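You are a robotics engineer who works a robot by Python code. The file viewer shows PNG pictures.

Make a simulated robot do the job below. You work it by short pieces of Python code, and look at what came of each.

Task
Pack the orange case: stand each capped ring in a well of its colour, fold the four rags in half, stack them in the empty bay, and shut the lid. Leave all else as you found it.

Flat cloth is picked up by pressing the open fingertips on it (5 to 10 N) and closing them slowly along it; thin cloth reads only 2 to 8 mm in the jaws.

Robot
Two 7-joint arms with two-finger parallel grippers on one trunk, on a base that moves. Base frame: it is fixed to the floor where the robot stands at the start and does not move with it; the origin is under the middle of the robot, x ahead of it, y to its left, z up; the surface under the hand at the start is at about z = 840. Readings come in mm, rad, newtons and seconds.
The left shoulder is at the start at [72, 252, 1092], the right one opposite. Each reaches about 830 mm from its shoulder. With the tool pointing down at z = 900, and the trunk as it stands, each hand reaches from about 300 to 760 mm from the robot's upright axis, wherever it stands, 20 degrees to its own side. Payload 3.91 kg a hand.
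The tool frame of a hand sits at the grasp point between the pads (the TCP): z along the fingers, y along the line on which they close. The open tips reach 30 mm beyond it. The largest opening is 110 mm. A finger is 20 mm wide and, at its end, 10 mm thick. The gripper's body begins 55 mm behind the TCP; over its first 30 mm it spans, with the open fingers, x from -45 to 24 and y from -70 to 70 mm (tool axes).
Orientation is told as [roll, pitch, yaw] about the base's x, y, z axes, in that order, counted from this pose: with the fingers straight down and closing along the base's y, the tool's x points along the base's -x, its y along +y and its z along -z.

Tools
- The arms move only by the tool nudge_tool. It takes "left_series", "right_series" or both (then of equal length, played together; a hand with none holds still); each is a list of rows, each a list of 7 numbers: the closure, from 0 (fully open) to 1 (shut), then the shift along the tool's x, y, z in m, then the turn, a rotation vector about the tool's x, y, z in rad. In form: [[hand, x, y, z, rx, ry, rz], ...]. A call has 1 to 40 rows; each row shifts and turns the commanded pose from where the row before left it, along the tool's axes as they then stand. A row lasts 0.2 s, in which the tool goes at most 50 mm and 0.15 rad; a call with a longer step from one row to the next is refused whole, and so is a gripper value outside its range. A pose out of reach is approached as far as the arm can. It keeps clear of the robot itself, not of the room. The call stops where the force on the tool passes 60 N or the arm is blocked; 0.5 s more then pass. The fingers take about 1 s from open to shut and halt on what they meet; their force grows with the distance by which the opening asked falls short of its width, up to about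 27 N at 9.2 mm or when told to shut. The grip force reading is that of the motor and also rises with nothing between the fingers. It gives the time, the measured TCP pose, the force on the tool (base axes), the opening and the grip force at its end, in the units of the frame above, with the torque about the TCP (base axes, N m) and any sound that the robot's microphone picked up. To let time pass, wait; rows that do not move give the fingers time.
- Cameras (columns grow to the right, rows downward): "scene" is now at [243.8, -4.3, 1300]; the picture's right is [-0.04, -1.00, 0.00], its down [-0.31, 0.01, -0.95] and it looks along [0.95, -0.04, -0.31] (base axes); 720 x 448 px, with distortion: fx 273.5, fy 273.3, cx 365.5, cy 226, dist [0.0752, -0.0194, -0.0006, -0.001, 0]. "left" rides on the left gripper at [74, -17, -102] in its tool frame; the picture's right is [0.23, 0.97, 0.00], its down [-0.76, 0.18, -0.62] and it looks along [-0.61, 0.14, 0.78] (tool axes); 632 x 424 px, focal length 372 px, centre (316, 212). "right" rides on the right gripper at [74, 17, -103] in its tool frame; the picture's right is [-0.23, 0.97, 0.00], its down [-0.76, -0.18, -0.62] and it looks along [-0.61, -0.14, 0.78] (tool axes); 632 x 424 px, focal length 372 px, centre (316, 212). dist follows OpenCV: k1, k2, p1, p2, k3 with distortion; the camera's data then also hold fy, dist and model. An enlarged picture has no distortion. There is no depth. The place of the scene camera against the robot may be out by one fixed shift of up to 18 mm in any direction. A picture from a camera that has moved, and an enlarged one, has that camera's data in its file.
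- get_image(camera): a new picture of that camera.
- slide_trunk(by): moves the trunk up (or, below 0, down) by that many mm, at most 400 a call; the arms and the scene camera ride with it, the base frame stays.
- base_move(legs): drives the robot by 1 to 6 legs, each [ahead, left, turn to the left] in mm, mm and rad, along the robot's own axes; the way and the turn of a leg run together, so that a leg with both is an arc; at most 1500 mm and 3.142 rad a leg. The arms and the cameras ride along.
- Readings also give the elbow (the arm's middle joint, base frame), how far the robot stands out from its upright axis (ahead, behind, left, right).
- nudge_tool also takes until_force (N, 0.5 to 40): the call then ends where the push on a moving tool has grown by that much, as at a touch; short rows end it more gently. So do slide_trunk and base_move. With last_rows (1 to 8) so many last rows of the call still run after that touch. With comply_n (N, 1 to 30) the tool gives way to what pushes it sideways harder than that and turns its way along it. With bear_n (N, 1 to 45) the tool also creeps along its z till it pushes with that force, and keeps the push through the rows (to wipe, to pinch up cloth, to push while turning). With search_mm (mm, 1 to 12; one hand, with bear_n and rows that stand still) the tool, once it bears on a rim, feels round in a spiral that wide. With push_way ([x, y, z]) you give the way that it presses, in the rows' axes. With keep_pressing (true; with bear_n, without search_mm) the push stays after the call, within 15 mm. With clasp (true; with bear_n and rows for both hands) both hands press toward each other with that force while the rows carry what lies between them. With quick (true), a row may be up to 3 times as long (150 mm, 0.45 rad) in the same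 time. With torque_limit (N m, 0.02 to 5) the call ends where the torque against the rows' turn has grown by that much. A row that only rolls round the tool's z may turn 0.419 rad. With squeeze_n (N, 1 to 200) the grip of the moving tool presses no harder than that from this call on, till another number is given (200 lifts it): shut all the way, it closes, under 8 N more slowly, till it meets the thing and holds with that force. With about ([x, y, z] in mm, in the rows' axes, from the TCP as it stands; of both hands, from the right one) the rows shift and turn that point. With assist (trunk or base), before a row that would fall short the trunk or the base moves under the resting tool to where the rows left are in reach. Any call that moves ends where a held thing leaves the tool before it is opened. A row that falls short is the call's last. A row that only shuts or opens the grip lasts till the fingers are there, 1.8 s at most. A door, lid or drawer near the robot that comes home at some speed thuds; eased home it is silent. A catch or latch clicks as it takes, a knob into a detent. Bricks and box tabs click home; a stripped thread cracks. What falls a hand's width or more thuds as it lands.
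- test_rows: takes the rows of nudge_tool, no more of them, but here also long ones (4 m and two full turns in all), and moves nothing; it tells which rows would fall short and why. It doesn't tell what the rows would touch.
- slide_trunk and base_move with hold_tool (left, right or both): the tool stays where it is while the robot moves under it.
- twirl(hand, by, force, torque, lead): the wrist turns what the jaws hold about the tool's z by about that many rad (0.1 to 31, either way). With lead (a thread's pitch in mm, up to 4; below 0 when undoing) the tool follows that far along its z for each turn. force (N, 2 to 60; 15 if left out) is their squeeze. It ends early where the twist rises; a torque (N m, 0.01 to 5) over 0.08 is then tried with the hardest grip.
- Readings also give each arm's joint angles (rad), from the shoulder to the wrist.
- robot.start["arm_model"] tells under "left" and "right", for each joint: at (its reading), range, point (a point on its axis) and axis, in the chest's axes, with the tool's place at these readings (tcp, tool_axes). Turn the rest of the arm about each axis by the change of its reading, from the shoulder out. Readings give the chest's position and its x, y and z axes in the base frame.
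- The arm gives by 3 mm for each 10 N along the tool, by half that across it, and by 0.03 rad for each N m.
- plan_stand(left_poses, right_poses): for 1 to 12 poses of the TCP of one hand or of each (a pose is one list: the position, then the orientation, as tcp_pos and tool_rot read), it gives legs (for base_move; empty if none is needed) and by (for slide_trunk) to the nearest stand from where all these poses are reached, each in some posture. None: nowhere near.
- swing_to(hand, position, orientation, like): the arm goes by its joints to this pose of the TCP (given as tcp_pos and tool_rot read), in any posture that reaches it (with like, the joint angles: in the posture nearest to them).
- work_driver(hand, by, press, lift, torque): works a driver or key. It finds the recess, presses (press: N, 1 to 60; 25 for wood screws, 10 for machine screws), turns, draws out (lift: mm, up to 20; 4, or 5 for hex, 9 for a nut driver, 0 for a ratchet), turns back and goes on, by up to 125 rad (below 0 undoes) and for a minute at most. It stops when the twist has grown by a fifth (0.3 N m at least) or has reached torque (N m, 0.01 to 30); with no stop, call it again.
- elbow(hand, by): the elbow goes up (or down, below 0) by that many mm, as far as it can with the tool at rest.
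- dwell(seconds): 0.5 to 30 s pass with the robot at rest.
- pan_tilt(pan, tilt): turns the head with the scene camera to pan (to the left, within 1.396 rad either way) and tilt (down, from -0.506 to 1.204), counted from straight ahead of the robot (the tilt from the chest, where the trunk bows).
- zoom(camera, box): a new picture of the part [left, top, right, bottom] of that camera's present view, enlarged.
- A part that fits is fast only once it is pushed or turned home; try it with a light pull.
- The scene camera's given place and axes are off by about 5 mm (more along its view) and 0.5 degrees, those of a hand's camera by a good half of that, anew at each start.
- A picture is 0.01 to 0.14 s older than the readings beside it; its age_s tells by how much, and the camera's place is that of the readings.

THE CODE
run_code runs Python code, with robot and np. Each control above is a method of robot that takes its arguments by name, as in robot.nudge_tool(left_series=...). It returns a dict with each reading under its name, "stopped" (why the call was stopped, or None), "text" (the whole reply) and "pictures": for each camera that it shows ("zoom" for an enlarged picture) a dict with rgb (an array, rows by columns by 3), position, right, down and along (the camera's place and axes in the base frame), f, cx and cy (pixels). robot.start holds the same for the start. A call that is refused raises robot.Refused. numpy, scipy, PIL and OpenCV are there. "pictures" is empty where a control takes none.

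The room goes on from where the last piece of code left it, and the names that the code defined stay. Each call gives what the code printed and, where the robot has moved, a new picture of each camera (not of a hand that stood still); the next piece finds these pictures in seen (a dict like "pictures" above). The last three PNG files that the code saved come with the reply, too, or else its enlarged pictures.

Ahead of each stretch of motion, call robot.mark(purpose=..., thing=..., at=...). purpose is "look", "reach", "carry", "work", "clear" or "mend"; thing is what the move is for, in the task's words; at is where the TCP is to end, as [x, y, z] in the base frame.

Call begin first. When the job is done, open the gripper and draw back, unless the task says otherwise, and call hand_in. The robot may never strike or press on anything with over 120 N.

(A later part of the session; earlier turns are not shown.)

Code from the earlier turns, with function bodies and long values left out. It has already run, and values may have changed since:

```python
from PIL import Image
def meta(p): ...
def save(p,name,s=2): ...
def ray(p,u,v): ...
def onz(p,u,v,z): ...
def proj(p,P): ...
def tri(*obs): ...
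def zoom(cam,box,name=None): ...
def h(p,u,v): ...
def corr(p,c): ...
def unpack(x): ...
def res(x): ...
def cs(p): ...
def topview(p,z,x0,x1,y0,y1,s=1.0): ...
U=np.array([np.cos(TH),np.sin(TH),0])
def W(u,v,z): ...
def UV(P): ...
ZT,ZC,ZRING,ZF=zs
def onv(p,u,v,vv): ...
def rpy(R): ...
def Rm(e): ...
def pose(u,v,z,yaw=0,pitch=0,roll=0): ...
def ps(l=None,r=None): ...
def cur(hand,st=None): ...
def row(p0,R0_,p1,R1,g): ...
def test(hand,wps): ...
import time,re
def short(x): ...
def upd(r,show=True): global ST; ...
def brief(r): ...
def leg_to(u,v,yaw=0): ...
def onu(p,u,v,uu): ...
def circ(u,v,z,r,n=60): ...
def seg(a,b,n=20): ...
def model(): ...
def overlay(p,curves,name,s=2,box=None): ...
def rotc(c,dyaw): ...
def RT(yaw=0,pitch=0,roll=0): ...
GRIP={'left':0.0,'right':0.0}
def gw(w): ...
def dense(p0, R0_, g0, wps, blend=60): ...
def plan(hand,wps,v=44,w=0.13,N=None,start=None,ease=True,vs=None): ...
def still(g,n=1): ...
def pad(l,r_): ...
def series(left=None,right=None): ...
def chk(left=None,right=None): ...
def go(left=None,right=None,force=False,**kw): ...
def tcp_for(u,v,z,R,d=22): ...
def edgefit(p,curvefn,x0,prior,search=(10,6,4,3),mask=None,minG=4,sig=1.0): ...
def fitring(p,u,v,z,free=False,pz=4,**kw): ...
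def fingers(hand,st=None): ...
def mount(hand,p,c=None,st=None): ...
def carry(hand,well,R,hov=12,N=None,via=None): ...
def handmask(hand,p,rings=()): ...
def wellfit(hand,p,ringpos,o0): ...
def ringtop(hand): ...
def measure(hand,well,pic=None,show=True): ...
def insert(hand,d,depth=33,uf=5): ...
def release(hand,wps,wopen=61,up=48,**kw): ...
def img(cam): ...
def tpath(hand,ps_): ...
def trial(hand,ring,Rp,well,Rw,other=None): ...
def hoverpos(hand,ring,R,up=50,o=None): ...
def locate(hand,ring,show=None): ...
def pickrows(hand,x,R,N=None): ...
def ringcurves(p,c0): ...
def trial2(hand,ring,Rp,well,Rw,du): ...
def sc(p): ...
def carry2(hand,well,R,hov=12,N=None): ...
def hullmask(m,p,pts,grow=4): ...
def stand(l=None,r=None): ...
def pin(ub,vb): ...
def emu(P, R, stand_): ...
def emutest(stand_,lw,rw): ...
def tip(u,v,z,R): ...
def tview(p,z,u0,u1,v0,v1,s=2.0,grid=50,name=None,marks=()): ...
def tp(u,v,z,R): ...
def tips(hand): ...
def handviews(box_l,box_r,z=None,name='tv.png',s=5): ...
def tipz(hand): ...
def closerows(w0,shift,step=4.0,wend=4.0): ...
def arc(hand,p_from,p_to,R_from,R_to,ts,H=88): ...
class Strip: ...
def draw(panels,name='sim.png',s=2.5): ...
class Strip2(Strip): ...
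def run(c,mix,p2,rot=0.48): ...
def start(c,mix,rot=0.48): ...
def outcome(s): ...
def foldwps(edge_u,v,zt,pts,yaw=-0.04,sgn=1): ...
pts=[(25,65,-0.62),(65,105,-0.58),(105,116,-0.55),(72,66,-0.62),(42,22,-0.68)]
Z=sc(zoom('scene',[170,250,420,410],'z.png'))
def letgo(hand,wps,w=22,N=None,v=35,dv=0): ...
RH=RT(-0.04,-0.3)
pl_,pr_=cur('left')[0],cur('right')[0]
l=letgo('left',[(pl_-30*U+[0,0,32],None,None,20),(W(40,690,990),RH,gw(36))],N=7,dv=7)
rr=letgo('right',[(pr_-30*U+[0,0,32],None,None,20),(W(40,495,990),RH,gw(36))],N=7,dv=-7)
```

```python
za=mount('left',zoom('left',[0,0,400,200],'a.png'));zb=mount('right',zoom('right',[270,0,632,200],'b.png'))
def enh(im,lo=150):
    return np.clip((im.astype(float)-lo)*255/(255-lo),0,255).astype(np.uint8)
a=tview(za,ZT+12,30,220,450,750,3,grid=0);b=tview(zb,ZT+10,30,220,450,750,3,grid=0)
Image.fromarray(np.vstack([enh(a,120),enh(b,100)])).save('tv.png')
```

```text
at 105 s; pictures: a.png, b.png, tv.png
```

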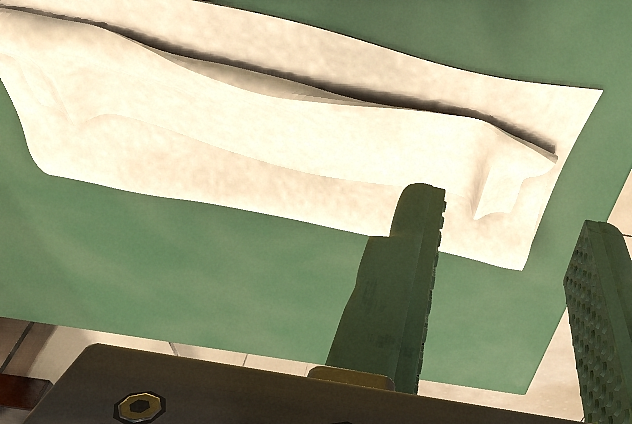

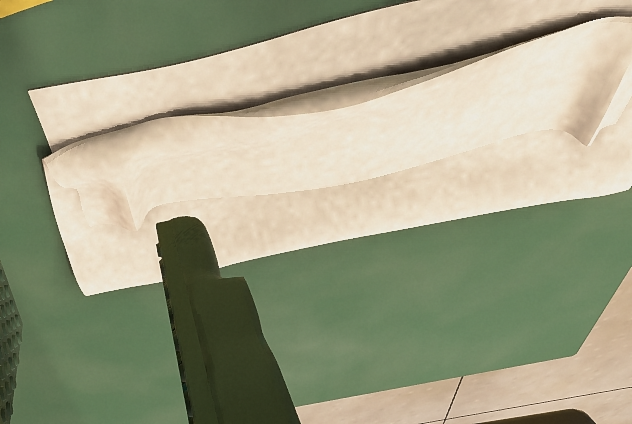

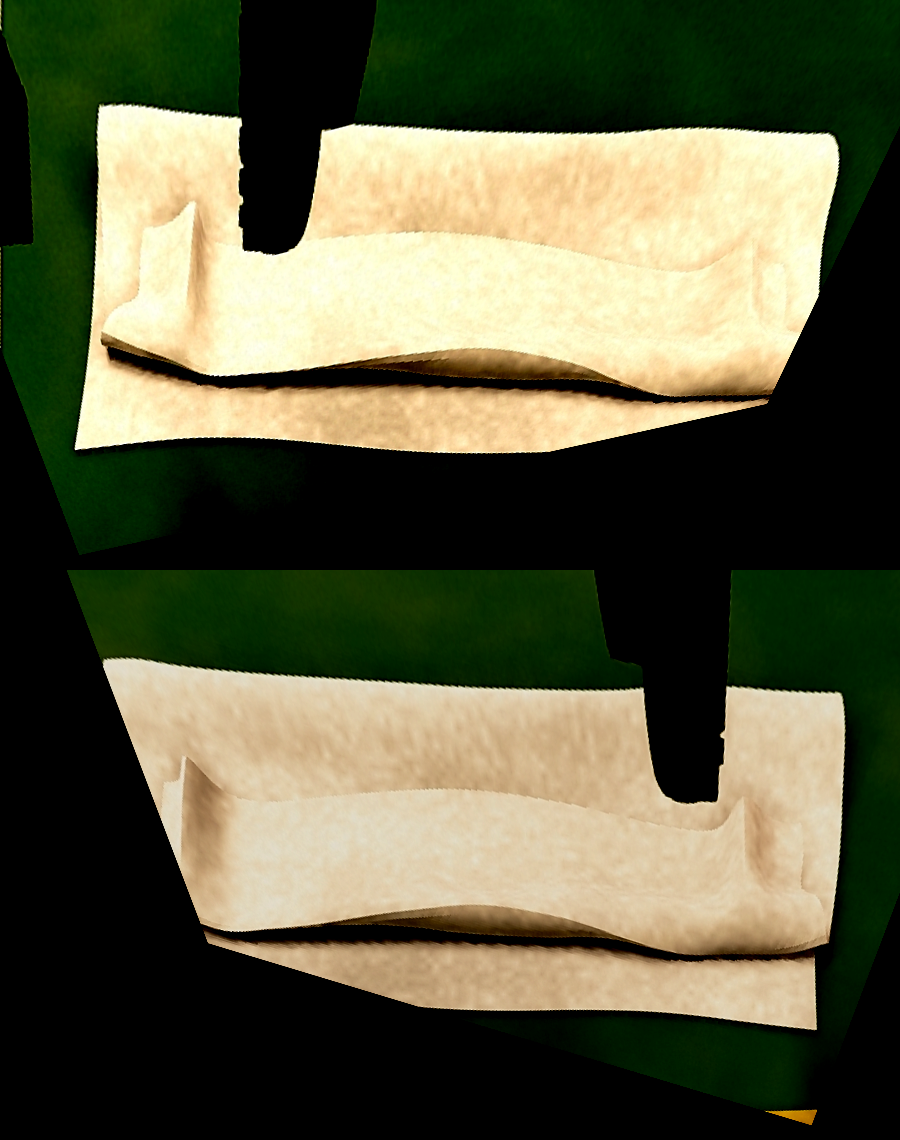

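```python
def tipw(u,v,z,yaw,pit,roll=0): return tip(u,v,z,RT(yaw,pit,roll))
def sh(t):
    return 'ok' if 'every row' in t else re.sub(r'; (another|with assist|the last pose|no clear|it does)[^)]*','',t.replace('hand would fall short','').replace(' (1 is at the shoulder)',''))[:200]
print('white now')
for yl,yr,pl,pr in((1.53,1.3,-0.0,-0.1),(1.53,1.53,0,0),(1.53,1.2,0,0),(1.53,-1.61,0.25,0.25),(1.53,1.3,-0.2,-0.3)):
    f=lambda v,y,p:[tipw(120,v,930,y/2,p),tipw(175,v,900,y,p),tipw(175,v,845,y,p),tipw(120,v,990,y,p),tipw(70,v,960,y,p),tipw(190,v,850,y,p)]
    print(yl,yr,pl,pr,sh(emutest((-357,389.8,0.197),f(707,yl,pl),f(488,yr,pr))))
print('bay')
far=lambda p,vs:[tipw(200,vs[0],1060,0,p),tipw(265,vs[0],1050,0,p),tipw(265,vs[0],960,0,p),tipw(265,vs[1],850,0,p)]
near=lambda p,vs:[tipw(-20,vs[0],1060,0,p),tipw(45,vs[0],1050,0,p),tipw(45,vs[0],960,0,p),tipw(45,vs[1],850,0,p)]
for st in((-400,150,0),(-400,150,-0.3),(-400,150,-0.6),(-360,200,-0.5),(-420,90,-0.3),(-420,90,-0.6)):
    print('Lfar',st,sh(emutest(st,far(-0.25,(160,30)),near(0,(160,30)))))
for st in((-400,150,0),(-400,150,0.3),(-400,150,0.6),(-420,90,0.3),(-420,90,0.6)):
    print('Rfar',st,sh(emutest(st,near(0,(160,30)),far(-0.25,(160,30)))))
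```

```text
white now
1.53 1.3 -0.0 -0.1 right : row 7 (row 7: joint 7 at its end; short by 18.0 mm and 0.0 rad)
1.53 1.53 0 0 right : row 3, 4, 5, 7 (row 3: joint 7 at its end; short by 17.0 mm and 0.209 rad)
1.53 1.2 0 0 ok
1.53 -1.61 0.25 0.25 ok
1.53 1.3 -0.2 -0.3 ok
bay
Lfar (-400, 150, 0) left : row 5 (row 5: the arm would meet the robot's body; short by 64.0 mm and 0.0 rad)
Lfar (-400, 150, -0.3) right : row 3, 4 (row 3: the arm would meet the robot's body; short by 33.0 mm and 0.0 rad)
Lfar (-400, 150, -0.6) right : row 2, 3, 4, 5 (row 2: the arm would meet the robot's body; short by 85.0 mm and 0.122 rad)
Lfar (-360, 200, -0.5) right : row 3, 4 (row 3: the arm would meet the robot's body; short by 33.0 mm and 0.0 rad)
Lfar (-420, 90, -0.3) right : row 2, 3, 4, 5 (row 2: the arm would meet the robot's body; short by 57.0 mm and 0.035 rad)
Lfar (-420, 90, -0.6) right : row 2, 3, 4, 5 (row 2: the arm would meet the robot's body; short by 163.0 mm and 0.192 rad)
Rfar (-400, 150, 0) ok
Rfar (-400, 150, 0.3) left : row 5 (row 5: the arm would meet the robot's body; short by 117.0 mm and 0.0 rad)
Rfar (-400, 150, 0.6) left : row 2, 3, 4, 5 (row 2: the arm would meet the robot's body; short by 81.0 mm and 0.122 rad)
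Rfar (-420, 90, 0.3) left : row 5 (row 5: the arm would meet the robot's body; short by 51.0 mm and 0.0 rad)
Rfar (-420, 90, 0.6) left : row 2, 3, 4, 5 (row 2: the arm would meet the robot's body; short by 38.0 mm and 0.07 rad)
at 105 s; pictures: scene
```

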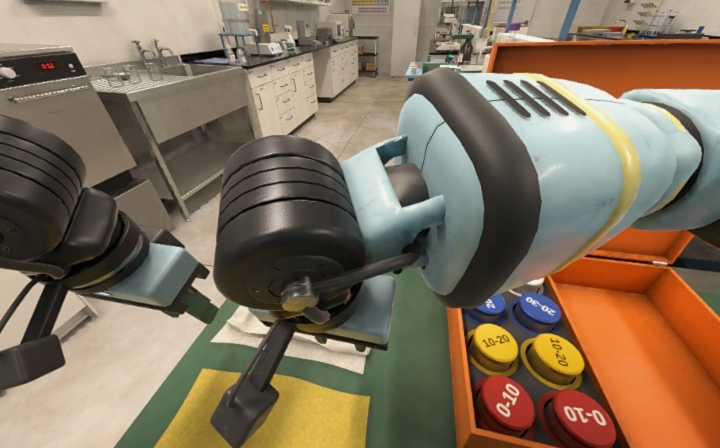

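```python
def bayw(u,p,vs,yaw=0,zh=1035): return [tipw(u-30,vs[0],zh,yaw,p),tipw(u,vs[0],zh,yaw,p),tipw(u,vs[0],960,yaw,p),tipw(u,vs[1],850,yaw,p)]
def code(t):
    if 'every row' in t: return 'ok'
    m=re.findall(r'(left|right) hand would fall short: row ([\d, ]+) \(row \d+: ([^;]*); short by ([\d.]+)',t)
    return '/'.join(a[0]+b.replace(', ','')+':'+('body' if 'body' in c else 'str' if 'stretch' in c else c[:7].replace('joint ','j'))+d[:-2] for a,b,c,d in m) or t[:40]
for pf,pn in((-0.15,0),(-0.15,-0.25),(-0.3,-0.25)):
    print('pitch',pf,pn)
    for ub,vb in((-410,85),(-410,130),(-380,130),(-350,160),(-430,70)):
        print(' Lfar',ub,vb,[code(emutest((ub,vb,th),bayw(265,pf,(160,30)),bayw(45,pn,(160,30)))) for th in(0.1,0,-0.15,-0.3)])
    for ub,vb in((-410,90),(-400,150),(-370,160),(-400,200)):
        print(' Rfar',ub,vb,[code(emutest((ub,vb,th),bayw(45,pn,(20,150)),bayw(265,pf,(20,150)))) for th in(-0.3,-0.15,0,0.15)])
```

```text
pitch -0.15 0
 Lfar -410 85 ['l35:body7', 'l5:body28', 'r23:body4', 'r2345:body64']
 Lfar -410 130 ['l345:body31', 'l5:body93', 'ok', 'r234:body21']
 Lfar -380 130 ['l5:body120', 'l5:body40', 'ok', 'r234:body11']
 Lfar -350 160 ['l5:body122', 'l5:body43', 'ok', 'ok']
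 Lfar -430 70 ['l345:str16/r3:the arm11', 'l5:body55', 'r234:body24', 'r2345:body84']
 Rfar -410 90 ['l45:the arm36/r2345:body60', 'l34:the arm16/r345:body28', 'r5:body32', 'l3:body30']
 Rfar -400 150 ['l23:the arm8/r2345:body18', 'r5:body63', 'ok', 'l2345:body59']
 Rfar -370 160 ['l35:the arm12/r35:body11', 'ok', 'l23:body6', 'l2345:body64']
 Rfar -400 200 ['l23:the arm11/r2345:the arm22', 'ok', 'l234:body51', 'l2345:body109']
pitch -0.15 -0.25
 Lfar -410 85 ['l35:body7', 'l5:body28', 'ok', 'r234:body51']
 Lfar -410 130 ['l345:body31', 'l5:body93', 'ok', 'r34:body10']
 Lfar -380 130 ['l5:body120', 'l5:body40', 'ok', 'r4:body28']
 Lfar -350 160 ['l5:body122', 'l5:body43', 'ok', 'r2:body4']
 Lfar -430 70 ['l345:str20', 'l5:body55', 'r234:body12', 'r2345:body70']
 Rfar -410 90 ['r2345:body60', 'r345:body28', 'r5:body32', 'ok']
 Rfar -400 150 ['r2345:body18', 'r5:body63', 'ok', 'l2345:body50']
 Rfar -370 160 ['r345:body14', 'ok', 'l4:body47', 'l2345:body58']
 Rfar -400 200 ['l234:the arm5/r345:body29', 'ok', 'l2345:body45', 'l2345:body102']
pitch -0.3 -0.25
 Lfar -410 85 ['l5:body52', 'ok', 'ok', 'r234:body51']
 Lfar -410 130 ['l5:body117', 'l5:body36', 'ok', 'r34:body10']
 Lfar -380 130 ['l5:body73', 'ok', 'ok', 'r4:body28']
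 Lfar -350 160 ['l5:body85', 'l5:body15', 'ok', 'r2:body4']
 Lfar -430 70 ['l5:body68', 'ok', 'r234:body12', 'r2345:body70']
 Rfar -410 90 ['r2345:body33', 'r5:body100', 'ok', 'ok']
 Rfar -400 150 ['r345:body14', 'ok', 'ok', 'l2345:body50']
 Rfar -370 160 ['r5:body61', 'ok', 'l4:body47', 'l2345:body58']
 Rfar -400 200 ['r5:body68', 'ok', 'l2345:body45', 'l2345:body102']
at 105 s; pictures: scene
```

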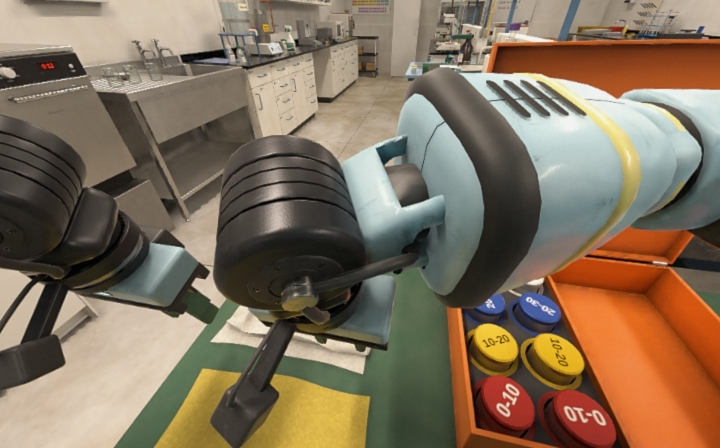

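```python
RLw=RT(1.53,-0.08);RRw=RT(1.3,-0.15)
a=tp(171,701,ZT+42,RLw);b=tp(165,487,ZT+39,RRw)
l=plan('left',[(a+[0,0,45]-20*U,RLw,gw(33),35),(a,None,None)],v=40,w=0.145);rr=plan('right',[(b+[0,0,45]-20*U,RRw,gw(33),35),(b,None,None)],v=40,N=len(l))
robot.mark(purpose="mend",thing="white rag: take it by the fold",at=list(a))
r=go(l,rr)
handviews((110,220,650,750),(110,220,440,540),z=ZT+10,s=6)
```

```text
-- t: 108.9 | left joints allow a turn about the tool's z of: [2.094, -3.84] | right joints allow a turn about the tool's z of: [5.934, 0.0]
  left uvz [171.5 699.9 912.1] rpy [ 0.002 -0.084  1.528] F [0.1, 0.1, 0.2] w 34.8 gf 0.1 q [ 2.19  0.58 -1.68  1.51 -1.56  1.57 -0.89]
  right uvz [163.9 482.4 909.9] rpy [-0.004 -0.148  1.303] F [-0.5, 0.1, 0.3] w 34.8 gf 0.0 q [ 2.13  0.3  -1.59  1.58 -1.57  1.41 -2.96]
  base [-357.   389.8] 0.197 chest [375.4, 379.2, 1102.3]
at 109 s; pictures: scene, right, left, tv.png
```

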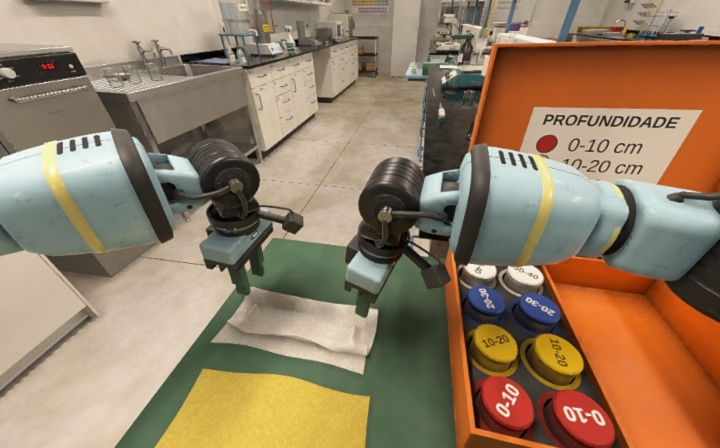

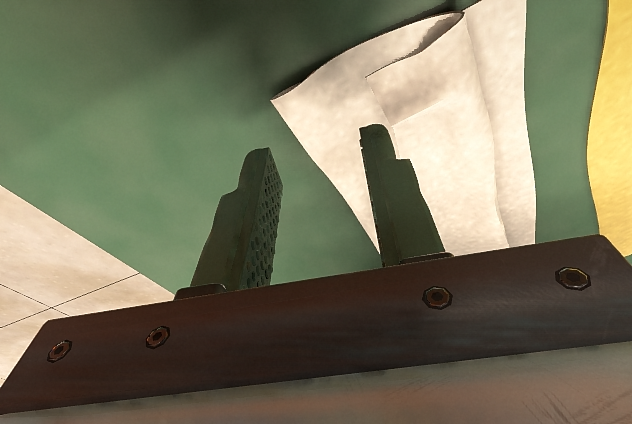

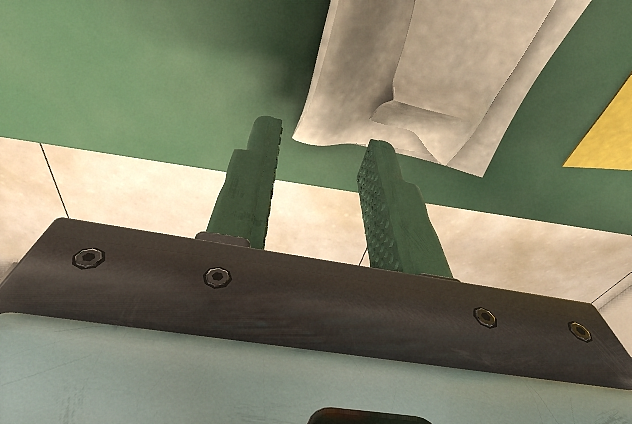

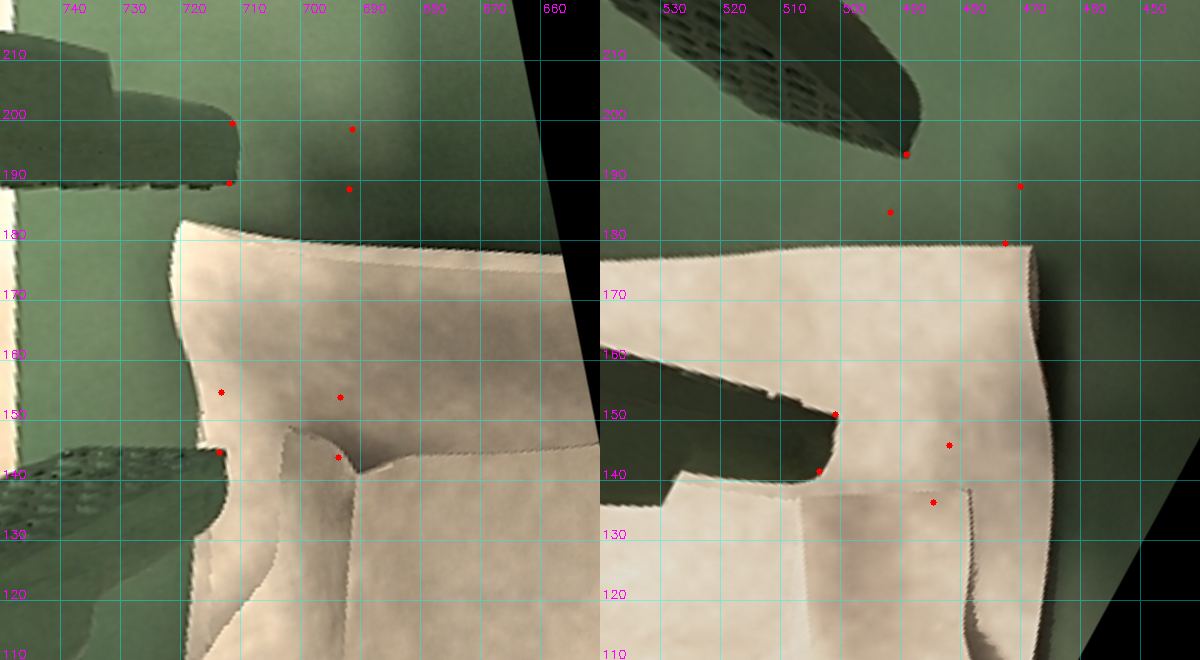

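```python
def totip(hand,u,v,z,R=None,g=None,v_=25,N=None):
    R=cur(hand)[1] if R is None else R
    return plan(hand,[(tp(u,v,z,R),R,g)],v=v_,N=N)
l=totip('left',175.5,704.5,855,N=3);rr=totip('right',168.5,485,851.5,N=3)
r=go(l,rr)
g=GRIP['left']
r=go(still(g,4)+closerows(34,-14),still(g,4)+closerows(34,-14),bear_n=5)
print(tipz('left'),tipz('right'))
Z=sc(zoom('scene',[190,250,400,390],'z.png'))
```

```text
-- t: 110.0 | left joints allow a turn about the tool's z of: [2.094, -3.84] | right joints allow a turn about the tool's z of: [5.934, 0.0]
  left uvz [174.9 701.8 885.3] rpy [ 0.002 -0.084  1.53 ] F [0.1, -0.1, 0.2] w 34.8 gf 0.1 q [ 2.15  0.57 -1.7   1.49 -1.59  1.53 -0.9 ]
  right uvz [166.7 480.8 881.3] rpy [-0.004 -0.148  1.303] F [-0.5, 0.1, 0.4] w 34.8 gf 0.1 q [ 2.09  0.31 -1.62  1.58 -1.61  1.37 -2.97]
  base [-357.   389.8] 0.197 chest [375.4, 379.2, 1102.3]
-- t: 112.6 | right hand out of reach, approached as far as the arm can: row 11 (row 11: joint 7 at its end (1 is at the shoulder); short by 1.0 mm and 0.0 rad) | left joints allow a turn about the tool's z of: [1.92, -3.84] | right joints allow a turn about the tool's z of: [5.934, 0.0]
  left uvz [187.1 701.8 878.9] rpy [ 0.004 -0.082  1.523] F [-4.0, 0.8, 5.8] w 7.5 gf 5.8 q [ 2.13  0.54 -1.69  1.41 -1.59  1.52 -0.94]
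  right uvz [177.  479.6 874.9] rpy [ 0.005 -0.15   1.301] F [-3.5, 2.2, 6.0] w 8.0 gf 4.4 q [ 2.07  0.3  -1.62  1.53 -1.61  1.36 -3.02]
  base [-357.   389.9] 0.197 chest [373.8, 379.6, 1102.5]
[187.  704.3 849. ] [178.1 484.  845.2]
at 113 s; pictures: scene, right, left, z.png
```

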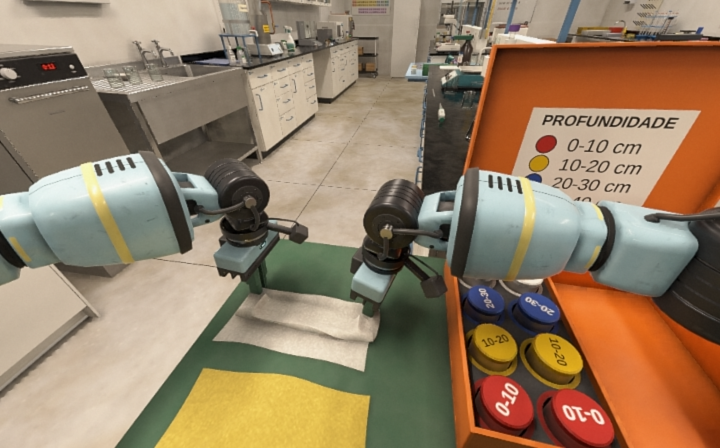

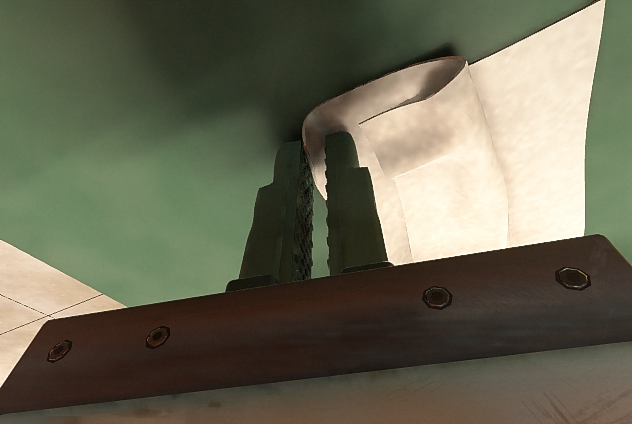

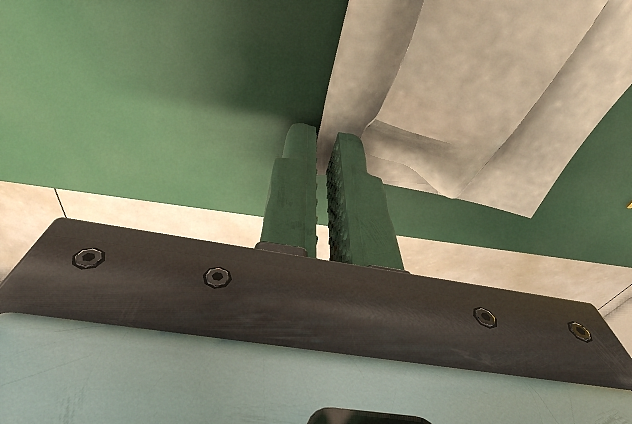

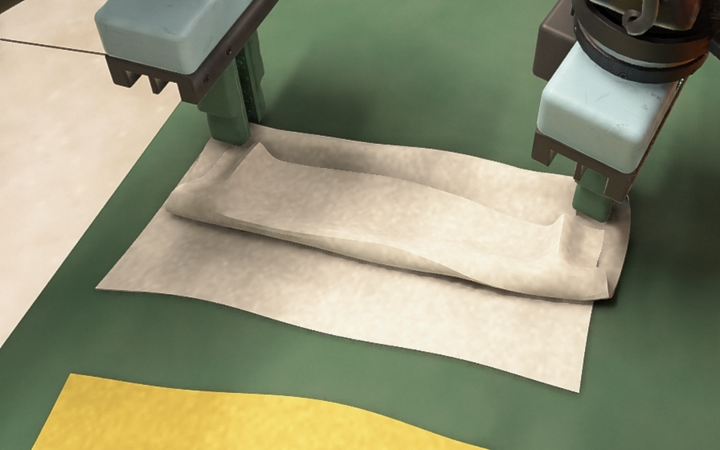

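```python
print(UV(onz(Z,95,288,ZT+2)),UV(onz(Z,580,392,ZT+2)))
r=go(still(1.0,2),still(1.0,2),force=True)
RLw=RT(1.53,-0.08);RRw=RT(1.25,-0.15)
tl,tr=tipz('left'),tipz('right')
def liftw(t,R,pts): return [(tp(t[0]+du,t[1]+dv,t[2]+dz,R),R,None,25) for du,dv,dz in pts]
pts=[(-10,0,40),(-55,0,100),(-100,0,135)]
l=plan('left',liftw(tl,RLw,pts),v=25,N=9);rr=plan('right',liftw(tr,RRw,pts),v=25,N=9)
r=go(l,rr)
Z=sc(zoom('scene',[130,230,430,430],'z.png'))
```

```text
[ 77.2 725.2 842.8] [ 71.1 476.  842.8]
-- t: 117.9 | left_mean force: [-4.01, 0.85, 5.97] | right_mean force: [-0.3, 1.2, 5.38] | left joints allow a turn about the tool's z of: [1.92, -3.84] | right joints allow a turn about the tool's z of: [5.934, 0.0]
  left uvz [187.4 701.8 878.9] rpy [ 0.005 -0.082  1.523] F [-3.9, 1.0, 5.7] w 7.5 gf 5.9 q [ 2.13  0.54 -1.69  1.41 -1.59  1.52 -0.94]
  right uvz [178.9 478.8 874.6] rpy [-0.007 -0.15   1.305] F [0.0, 1.2, 5.4] w 2.5 gf 21.3 q [ 2.15  0.3  -1.73  1.53 -1.54  1.28 -3.01]
  base [-357.   389.8] 0.197 chest [374.2, 379.5, 1102.1]
-- t: 118.9 | left joints allow a turn about the tool's z of: [2.094, -3.84] | right joints allow a turn about the tool's z of: [5.934, 0.0] | stopped in row 4 (left hand): the held thing left the tool; the commanded pose is now the measured one
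  left uvz [168.9 701.5 928.2] rpy [-0.007 -0.085  1.533] F [-0.2, -0.2, 0.2] w 0.0 gf 16.9 q [ 2.21  0.59 -1.65  1.52 -1.55  1.6  -0.88]
  right uvz [160.2 478.6 924.3] rpy [ 0.004 -0.147  1.249] F [-0.5, 0.1, 0.3] w 2.5 gf 21.4 q [ 2.22  0.31 -1.67  1.61 -1.48  1.36 -2.9 ]
  base [-357.   389.9] 0.197 chest [375.0, 379.7, 1102.1]
at 119 s; pictures: scene, right, left, z.png
```

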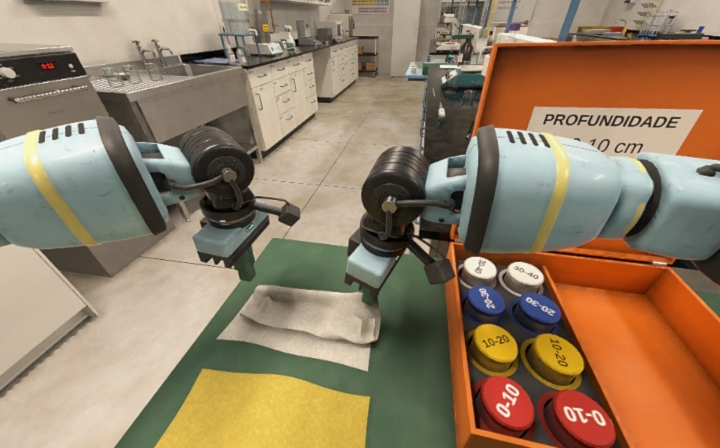

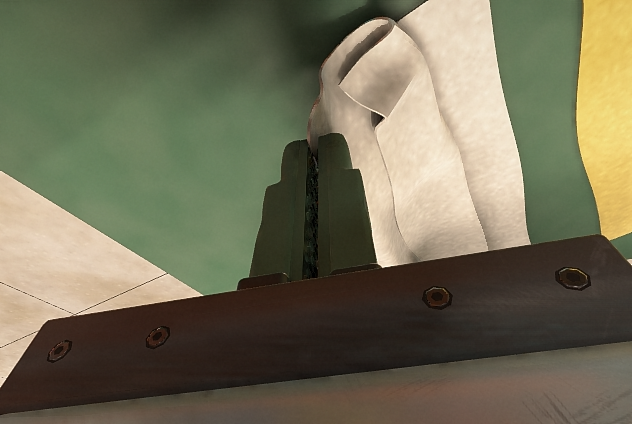

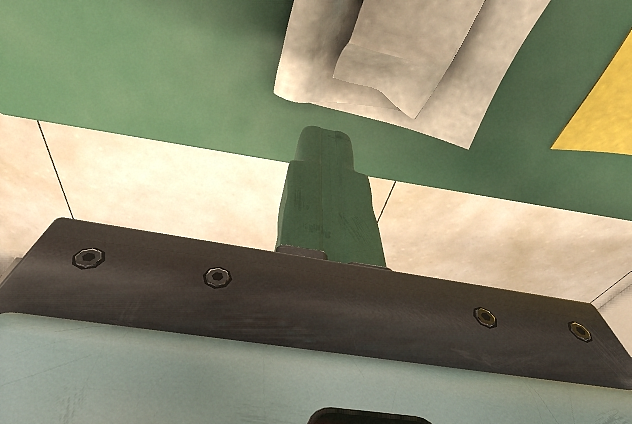

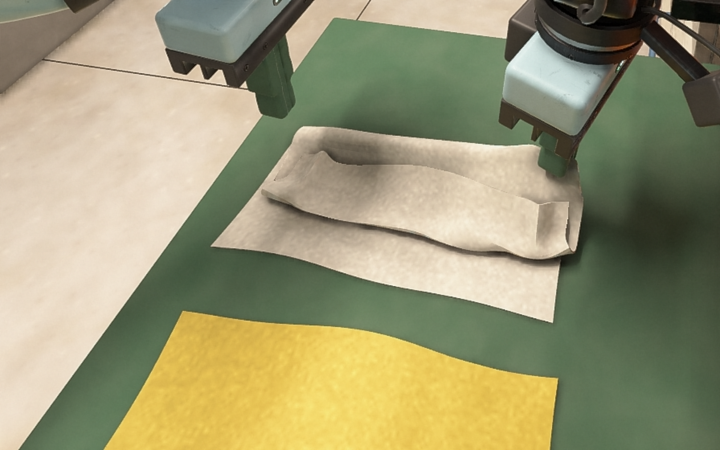

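```python
pl_=mount('left',img('left'))
a=tview(pl_,ZT+12,50,230,620,750,5,grid=10,marks=tips('left'));b=tview(sc(zoom('scene',[200,270,310,360])),ZT+9,50,230,620,750,5,grid=10)
Image.fromarray(np.hstack([a,b])).save('tv.png')
```

```text
at 119 s; pictures: tv.png
```

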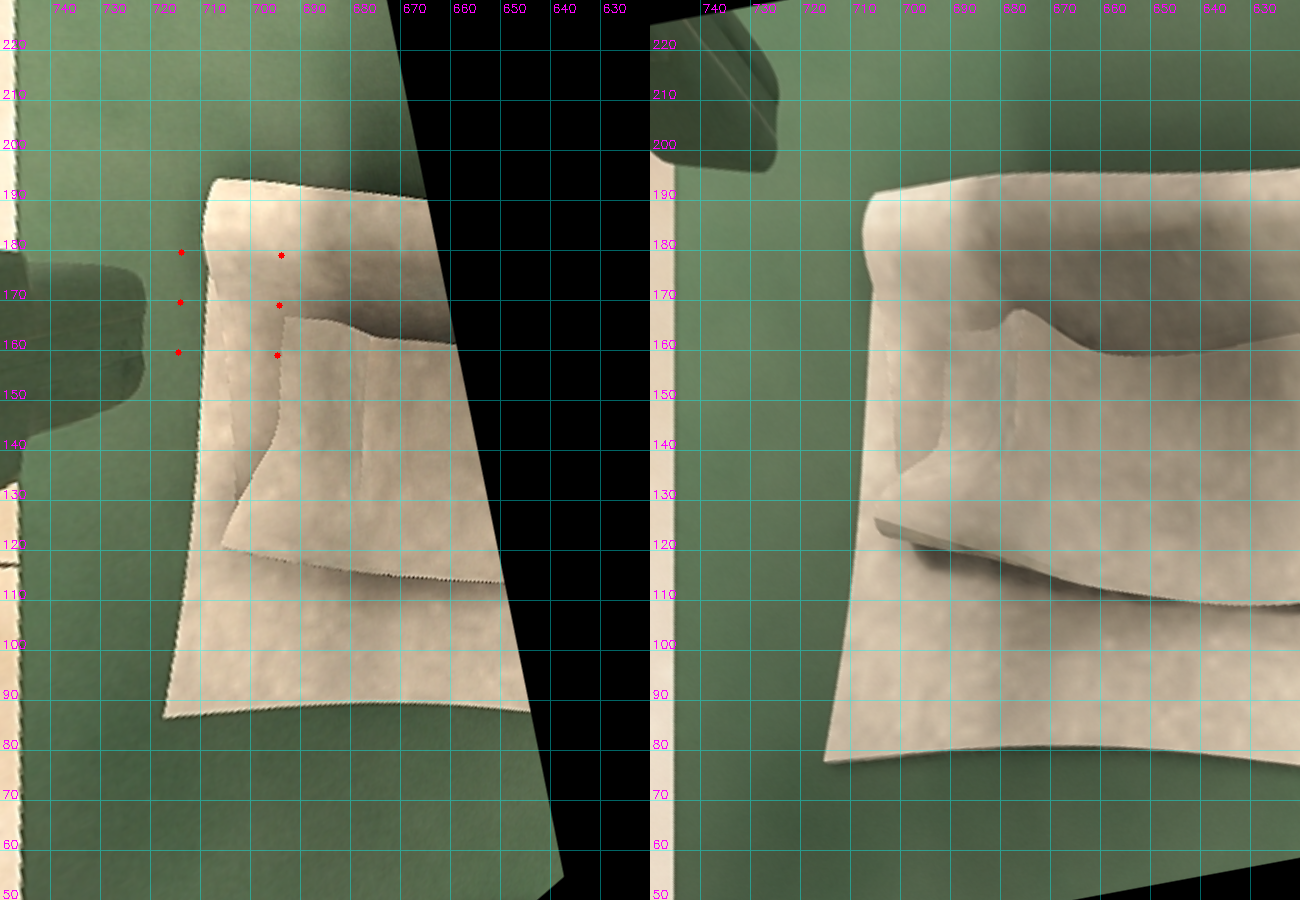

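```python
def closerows(w0,shift,step=5.0,wend=13.0):
    n=max(1,int(round((w0-wend)/step)));ws=list(np.linspace(w0,wend,n+1)[1:])+[3.0];rows=[];wp=w0
    for k,w in enumerate(ws):
        rows.append([gw(w) if k<n else 1.0,0,shift*(wp-w)/(w0-3)/1000,0,0,0,0]);wp=w
    return rows+still(1.0,3)
R=RT(1.53,-0.08)
l=plan('left',[(tp(185,701,880,R),R,gw(28),10),(tp(185.5,700,855,R),R,gw(28))],v=20)
robot.mark(purpose="mend",thing="white rag: pinch the left end of the fold again",at=list(tp(185.5,700,849,R)))
r=go(l)
r=go(still(gw(28),4)+closerows(28,0),bear_n=6)
za=zoom('left',[220,60,420,200],'a.png')
```

```text
-- t: 120.6 | left joints allow a turn about the tool's z of: [2.094, -3.84]
  left uvz [185.4 697.9 884.6] rpy [-0.003 -0.085  1.533] F [0.3, 0.1, 0.0] w 28.0 gf 0.1 q [ 2.13  0.54 -1.68  1.44 -1.6   1.54 -0.91]
  right uvz [160.4 478.6 924.3] rpy [ 0.004 -0.147  1.249] F [-0.2, -0.1, 0.2] w 2.5 gf 21.8 q [ 2.22  0.31 -1.67  1.61 -1.48  1.36 -2.9 ]
  base [-357.   389.8] 0.197 chest [375.4, 379.5, 1102.1]
-- t: 127.9 | left_mean force: [-0.83, -0.58, 5.51] | right_mean force: [-0.13, 0.08, 0.25] | left joints allow a turn about the tool's z of: [2.094, -3.84]
  left uvz [185.1 697.6 879.7] rpy [-0.002 -0.079  1.531] F [-0.9, -1.0, 5.9] w 7.2 gf 9.8 q [ 2.12  0.54 -1.68  1.44 -1.6   1.53 -0.92]
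  right uvz [160.  478.3 924.4] rpy [ 0.004 -0.147  1.249] F [-0.2, 0.0, 0.2] w 2.5 gf 21.0 q [ 2.22  0.31 -1.67  1.61 -1.48  1.36 -2.9 ]
  base [-357.   389.8] 0.197 chest [374.9, 379.3, 1102.1]
at 128 s; pictures: scene, left, a.png
```

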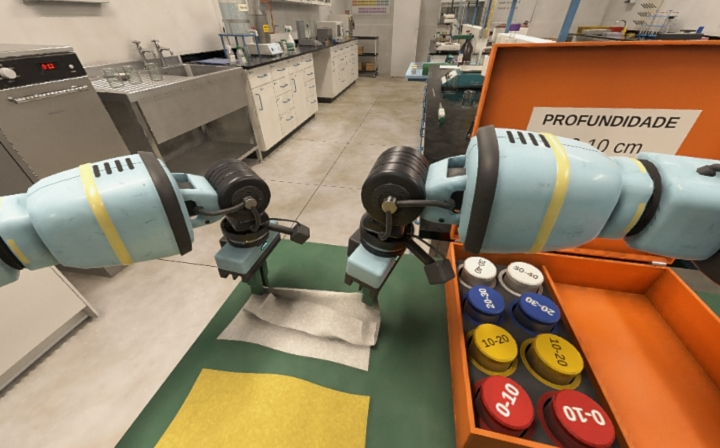

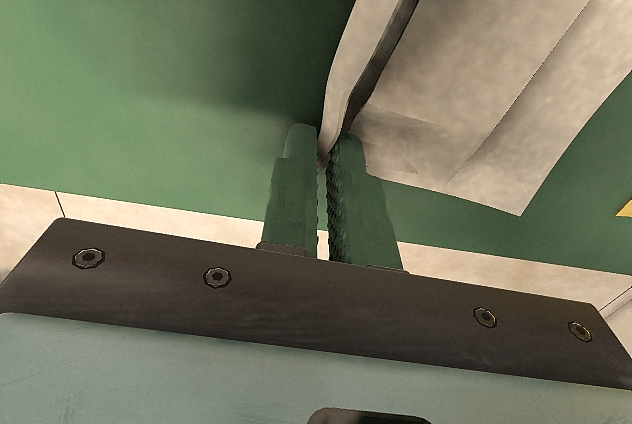

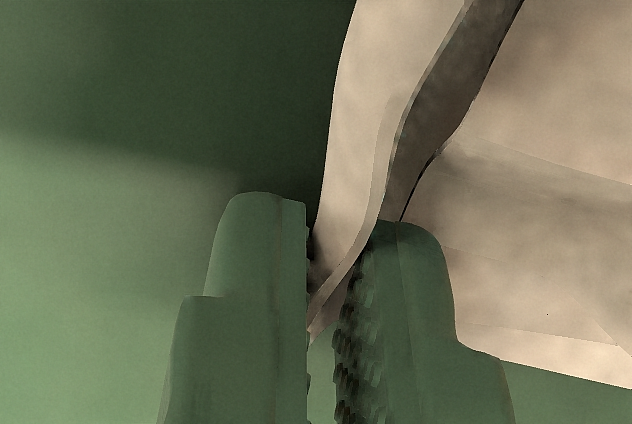

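```python
za=zoom('left',[285,100,375,190],'a.png');zb=zoom('scene',[230,265,330,335],'b.png');zc=zoom('left',[250,0,560,230],'c.png')
```

```text
at 128 s; pictures: a.png, b.png, c.png
```

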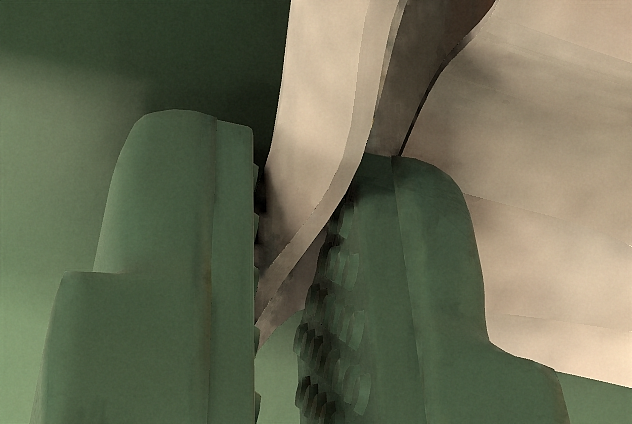

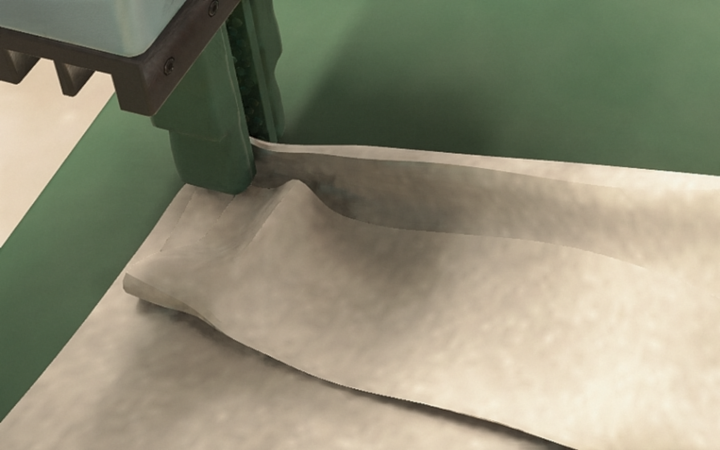

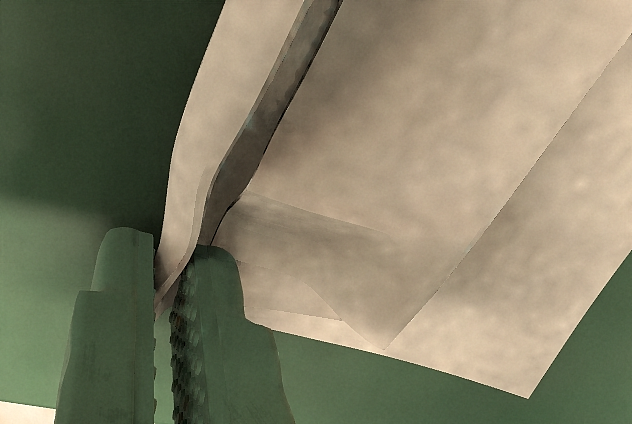

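```python
r=go([[1.0,0,0,-0.0025,0,0,0]]+still(1.0,4))
za=zoom('left',[285,100,375,190],'a.png')
```

```text
-- t: 129.0 | left_mean force: [-2.09, -0.67, 4.3] | right_mean force: [-0.1, 0.16, 0.26] | left joints allow a turn about the tool's z of: [2.094, -3.84]
  left uvz [185.6 697.7 880.8] rpy [ 0.002 -0.081  1.533] F [-2.2, -0.8, 4.4] w 6.2 gf 7.0 q [ 2.12  0.54 -1.67  1.43 -1.6   1.53 -0.92]
  right uvz [160.  478.3 924.5] rpy [ 0.004 -0.149  1.249] F [-0.1, 0.2, 0.3] w 2.5 gf 22.1 q [ 2.22  0.31 -1.67  1.61 -1.48  1.36 -2.9 ]
  base [-357.   389.8] 0.197 chest [374.9, 379.4, 1102.1]
at 129 s; pictures: scene, a.png
```

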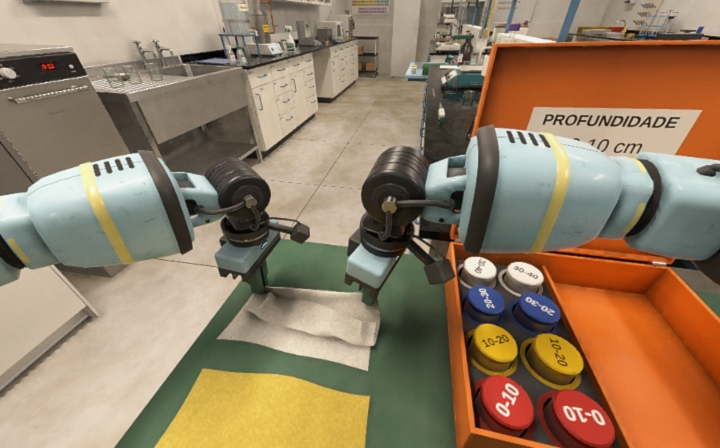

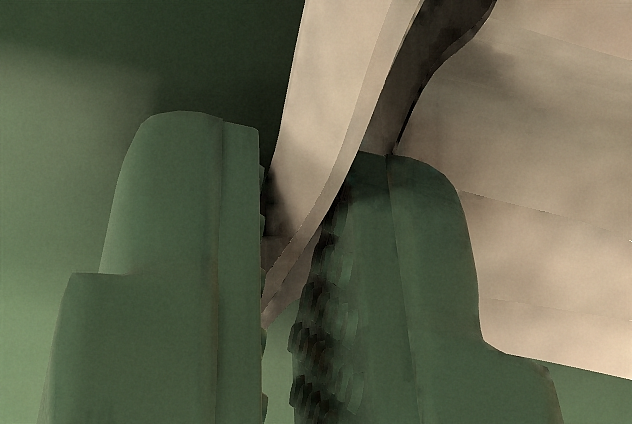

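```python
r=go([[1.0,0,0,-0.0028,0,0,0]]+still(1.0,4))
za=zoom('left',[285,100,375,190],'a.png')
```

```text
-- t: 130.1 | left_mean force: [-2.23, 0.08, 3.21] | right_mean force: [-0.11, 0.12, 0.26] | left joints allow a turn about the tool's z of: [2.094, -3.84]
  left uvz [185.1 697.7 882.7] rpy [ 0.004 -0.081  1.533] F [-2.5, 0.4, 3.5] w 2.5 gf 26.8 q [ 2.13  0.54 -1.67  1.43 -1.6   1.54 -0.92]
  right uvz [160.  478.4 924.4] rpy [ 0.004 -0.147  1.249] F [0.0, 0.2, 0.2] w 2.5 gf 21.7 q [ 2.22  0.31 -1.67  1.61 -1.48  1.36 -2.9 ]
  base [-357.   389.8] 0.197 chest [374.9, 379.5, 1102.1]
at 130 s; pictures: scene, left, a.png
```

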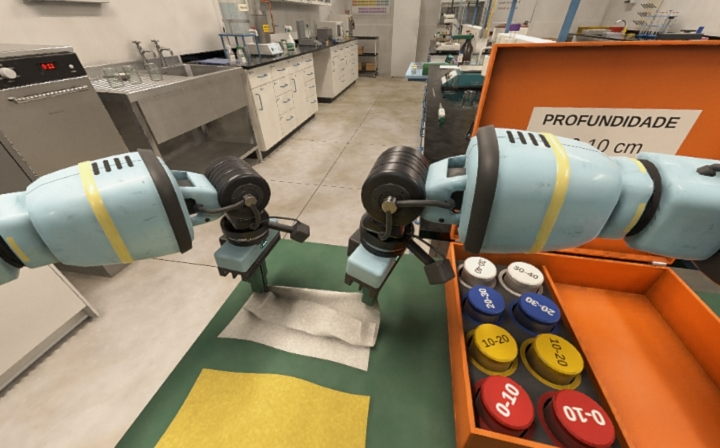

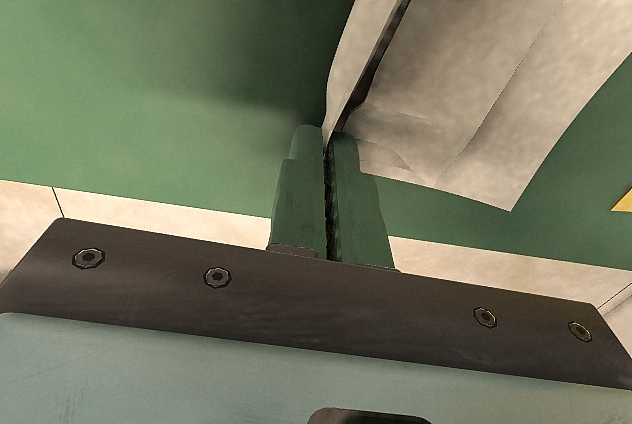

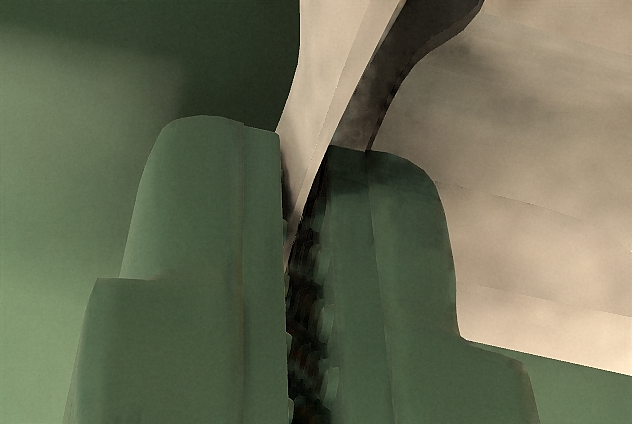

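```python
l=plan('left',[(tp(172,700,890,RLw),RLw,None,20),(tp(130,699.5,950,RLw),None,None,25),(tp(92,699.5,988,RLw),None,None)],v=22,N=9)
rr=plan('right',[(tp(158,484,900,RRw),RRw,None,20),(tp(122,484,947,RRw),None,None,25),(tp(85,484,985,RRw),None,None)],v=22,N=9)
robot.mark(purpose="work",thing="white rag: lift by the middle line",at=list(tp(92,699.5,988,RLw)))
r=go(l,rr)
Z=sc(zoom('scene',[130,230,430,430],'z.png'))
```

```text
-- t: 132.6 | left joints allow a turn about the tool's z of: [2.269, -3.84] | right joints allow a turn about the tool's z of: [5.934, -0.349]
  left uvz [  92.5  697.9 1016. ] rpy [-0.004 -0.084  1.525] F [0.3, 0.4, 0.0] w 2.5 gf 27.0 q [ 2.35  0.74 -1.56  1.81 -1.4   1.76 -0.73]
  right uvz [  84.   479.6 1014.9] rpy [ 0.    -0.148  1.249] F [-0.1, -0.1, 0.2] w 2.5 gf 21.1 q [ 2.39  0.32 -1.56  1.81 -1.35  1.47 -2.69]
  base [-357.   389.8] 0.197 chest [375.4, 379.5, 1102.5]
at 133 s; pictures: scene, right, left, z.png
```

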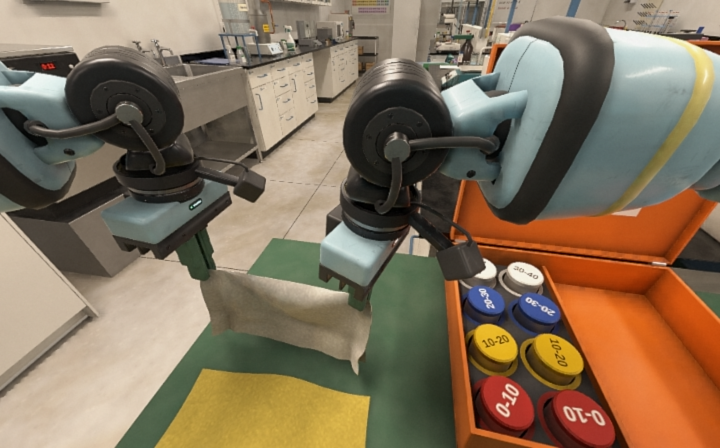

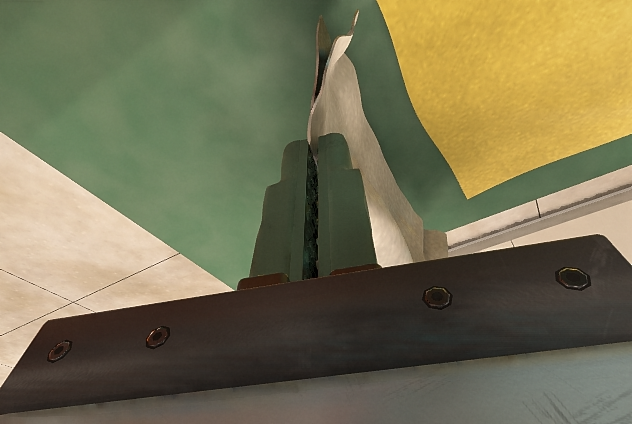

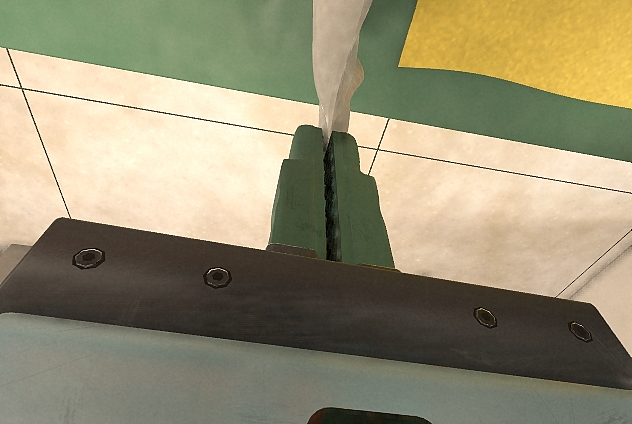

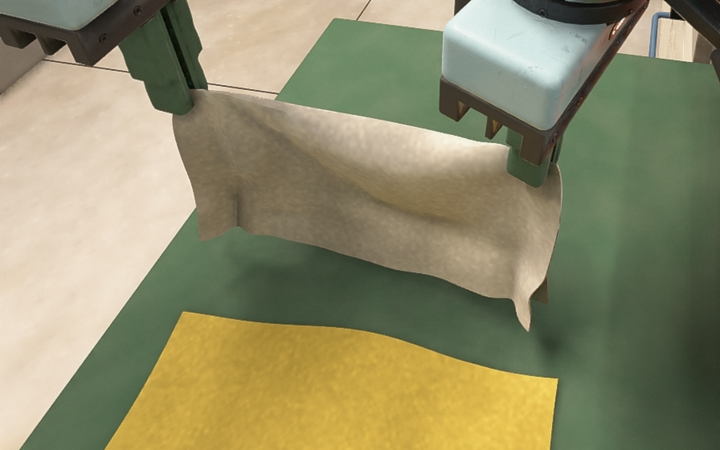

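```python
LAY=[(0,122),(15,107),(50,74),(85,42),(107,17),(113,6)]
def layw(u0,v,zt,R,d=(1,0),pts=LAY): return [(tp(u0+d[0]*x,v+d[1]*x,zt+hh,R),R,None,12) for x,hh in pts]
RRw=RT(1.2,-0.15)
l=plan('left',layw(74,703,845,RLw),v=18,N=13);rr=plan('right',layw(67,487.5,842,RRw),v=18,N=13)
robot.mark(purpose="work",thing="white rag: lay it down folded",at=list(layw(74,703,845,RLw)[-1][0]))
r=go(l,rr)
Z=sc(zoom('scene',[190,250,400,390],'z.png'))
```

```text
-- t: 136.0 | left joints allow a turn about the tool's z of: [1.92, -3.84] | right joints allow a turn about the tool's z of: [5.934, 0.0]
  left uvz [185.9 699.6 882.5] rpy [ 0.001 -0.077  1.526] F [-2.7, 1.0, 4.3] w 2.5 gf 26.6 q [ 2.11  0.55 -1.65  1.43 -1.61  1.55 -0.93]
  right uvz [177.6 483.9 877.3] rpy [-0.005 -0.154  1.2  ] F [-0.6, -0.1, 0.4] w 2.5 gf 21.1 q [ 2.15  0.28 -1.73  1.53 -1.56  1.29 -2.89]
  base [-357.   389.9] 0.197 chest [374.7, 379.5, 1102.4]
at 136 s; pictures: scene, right, left, z.png
```

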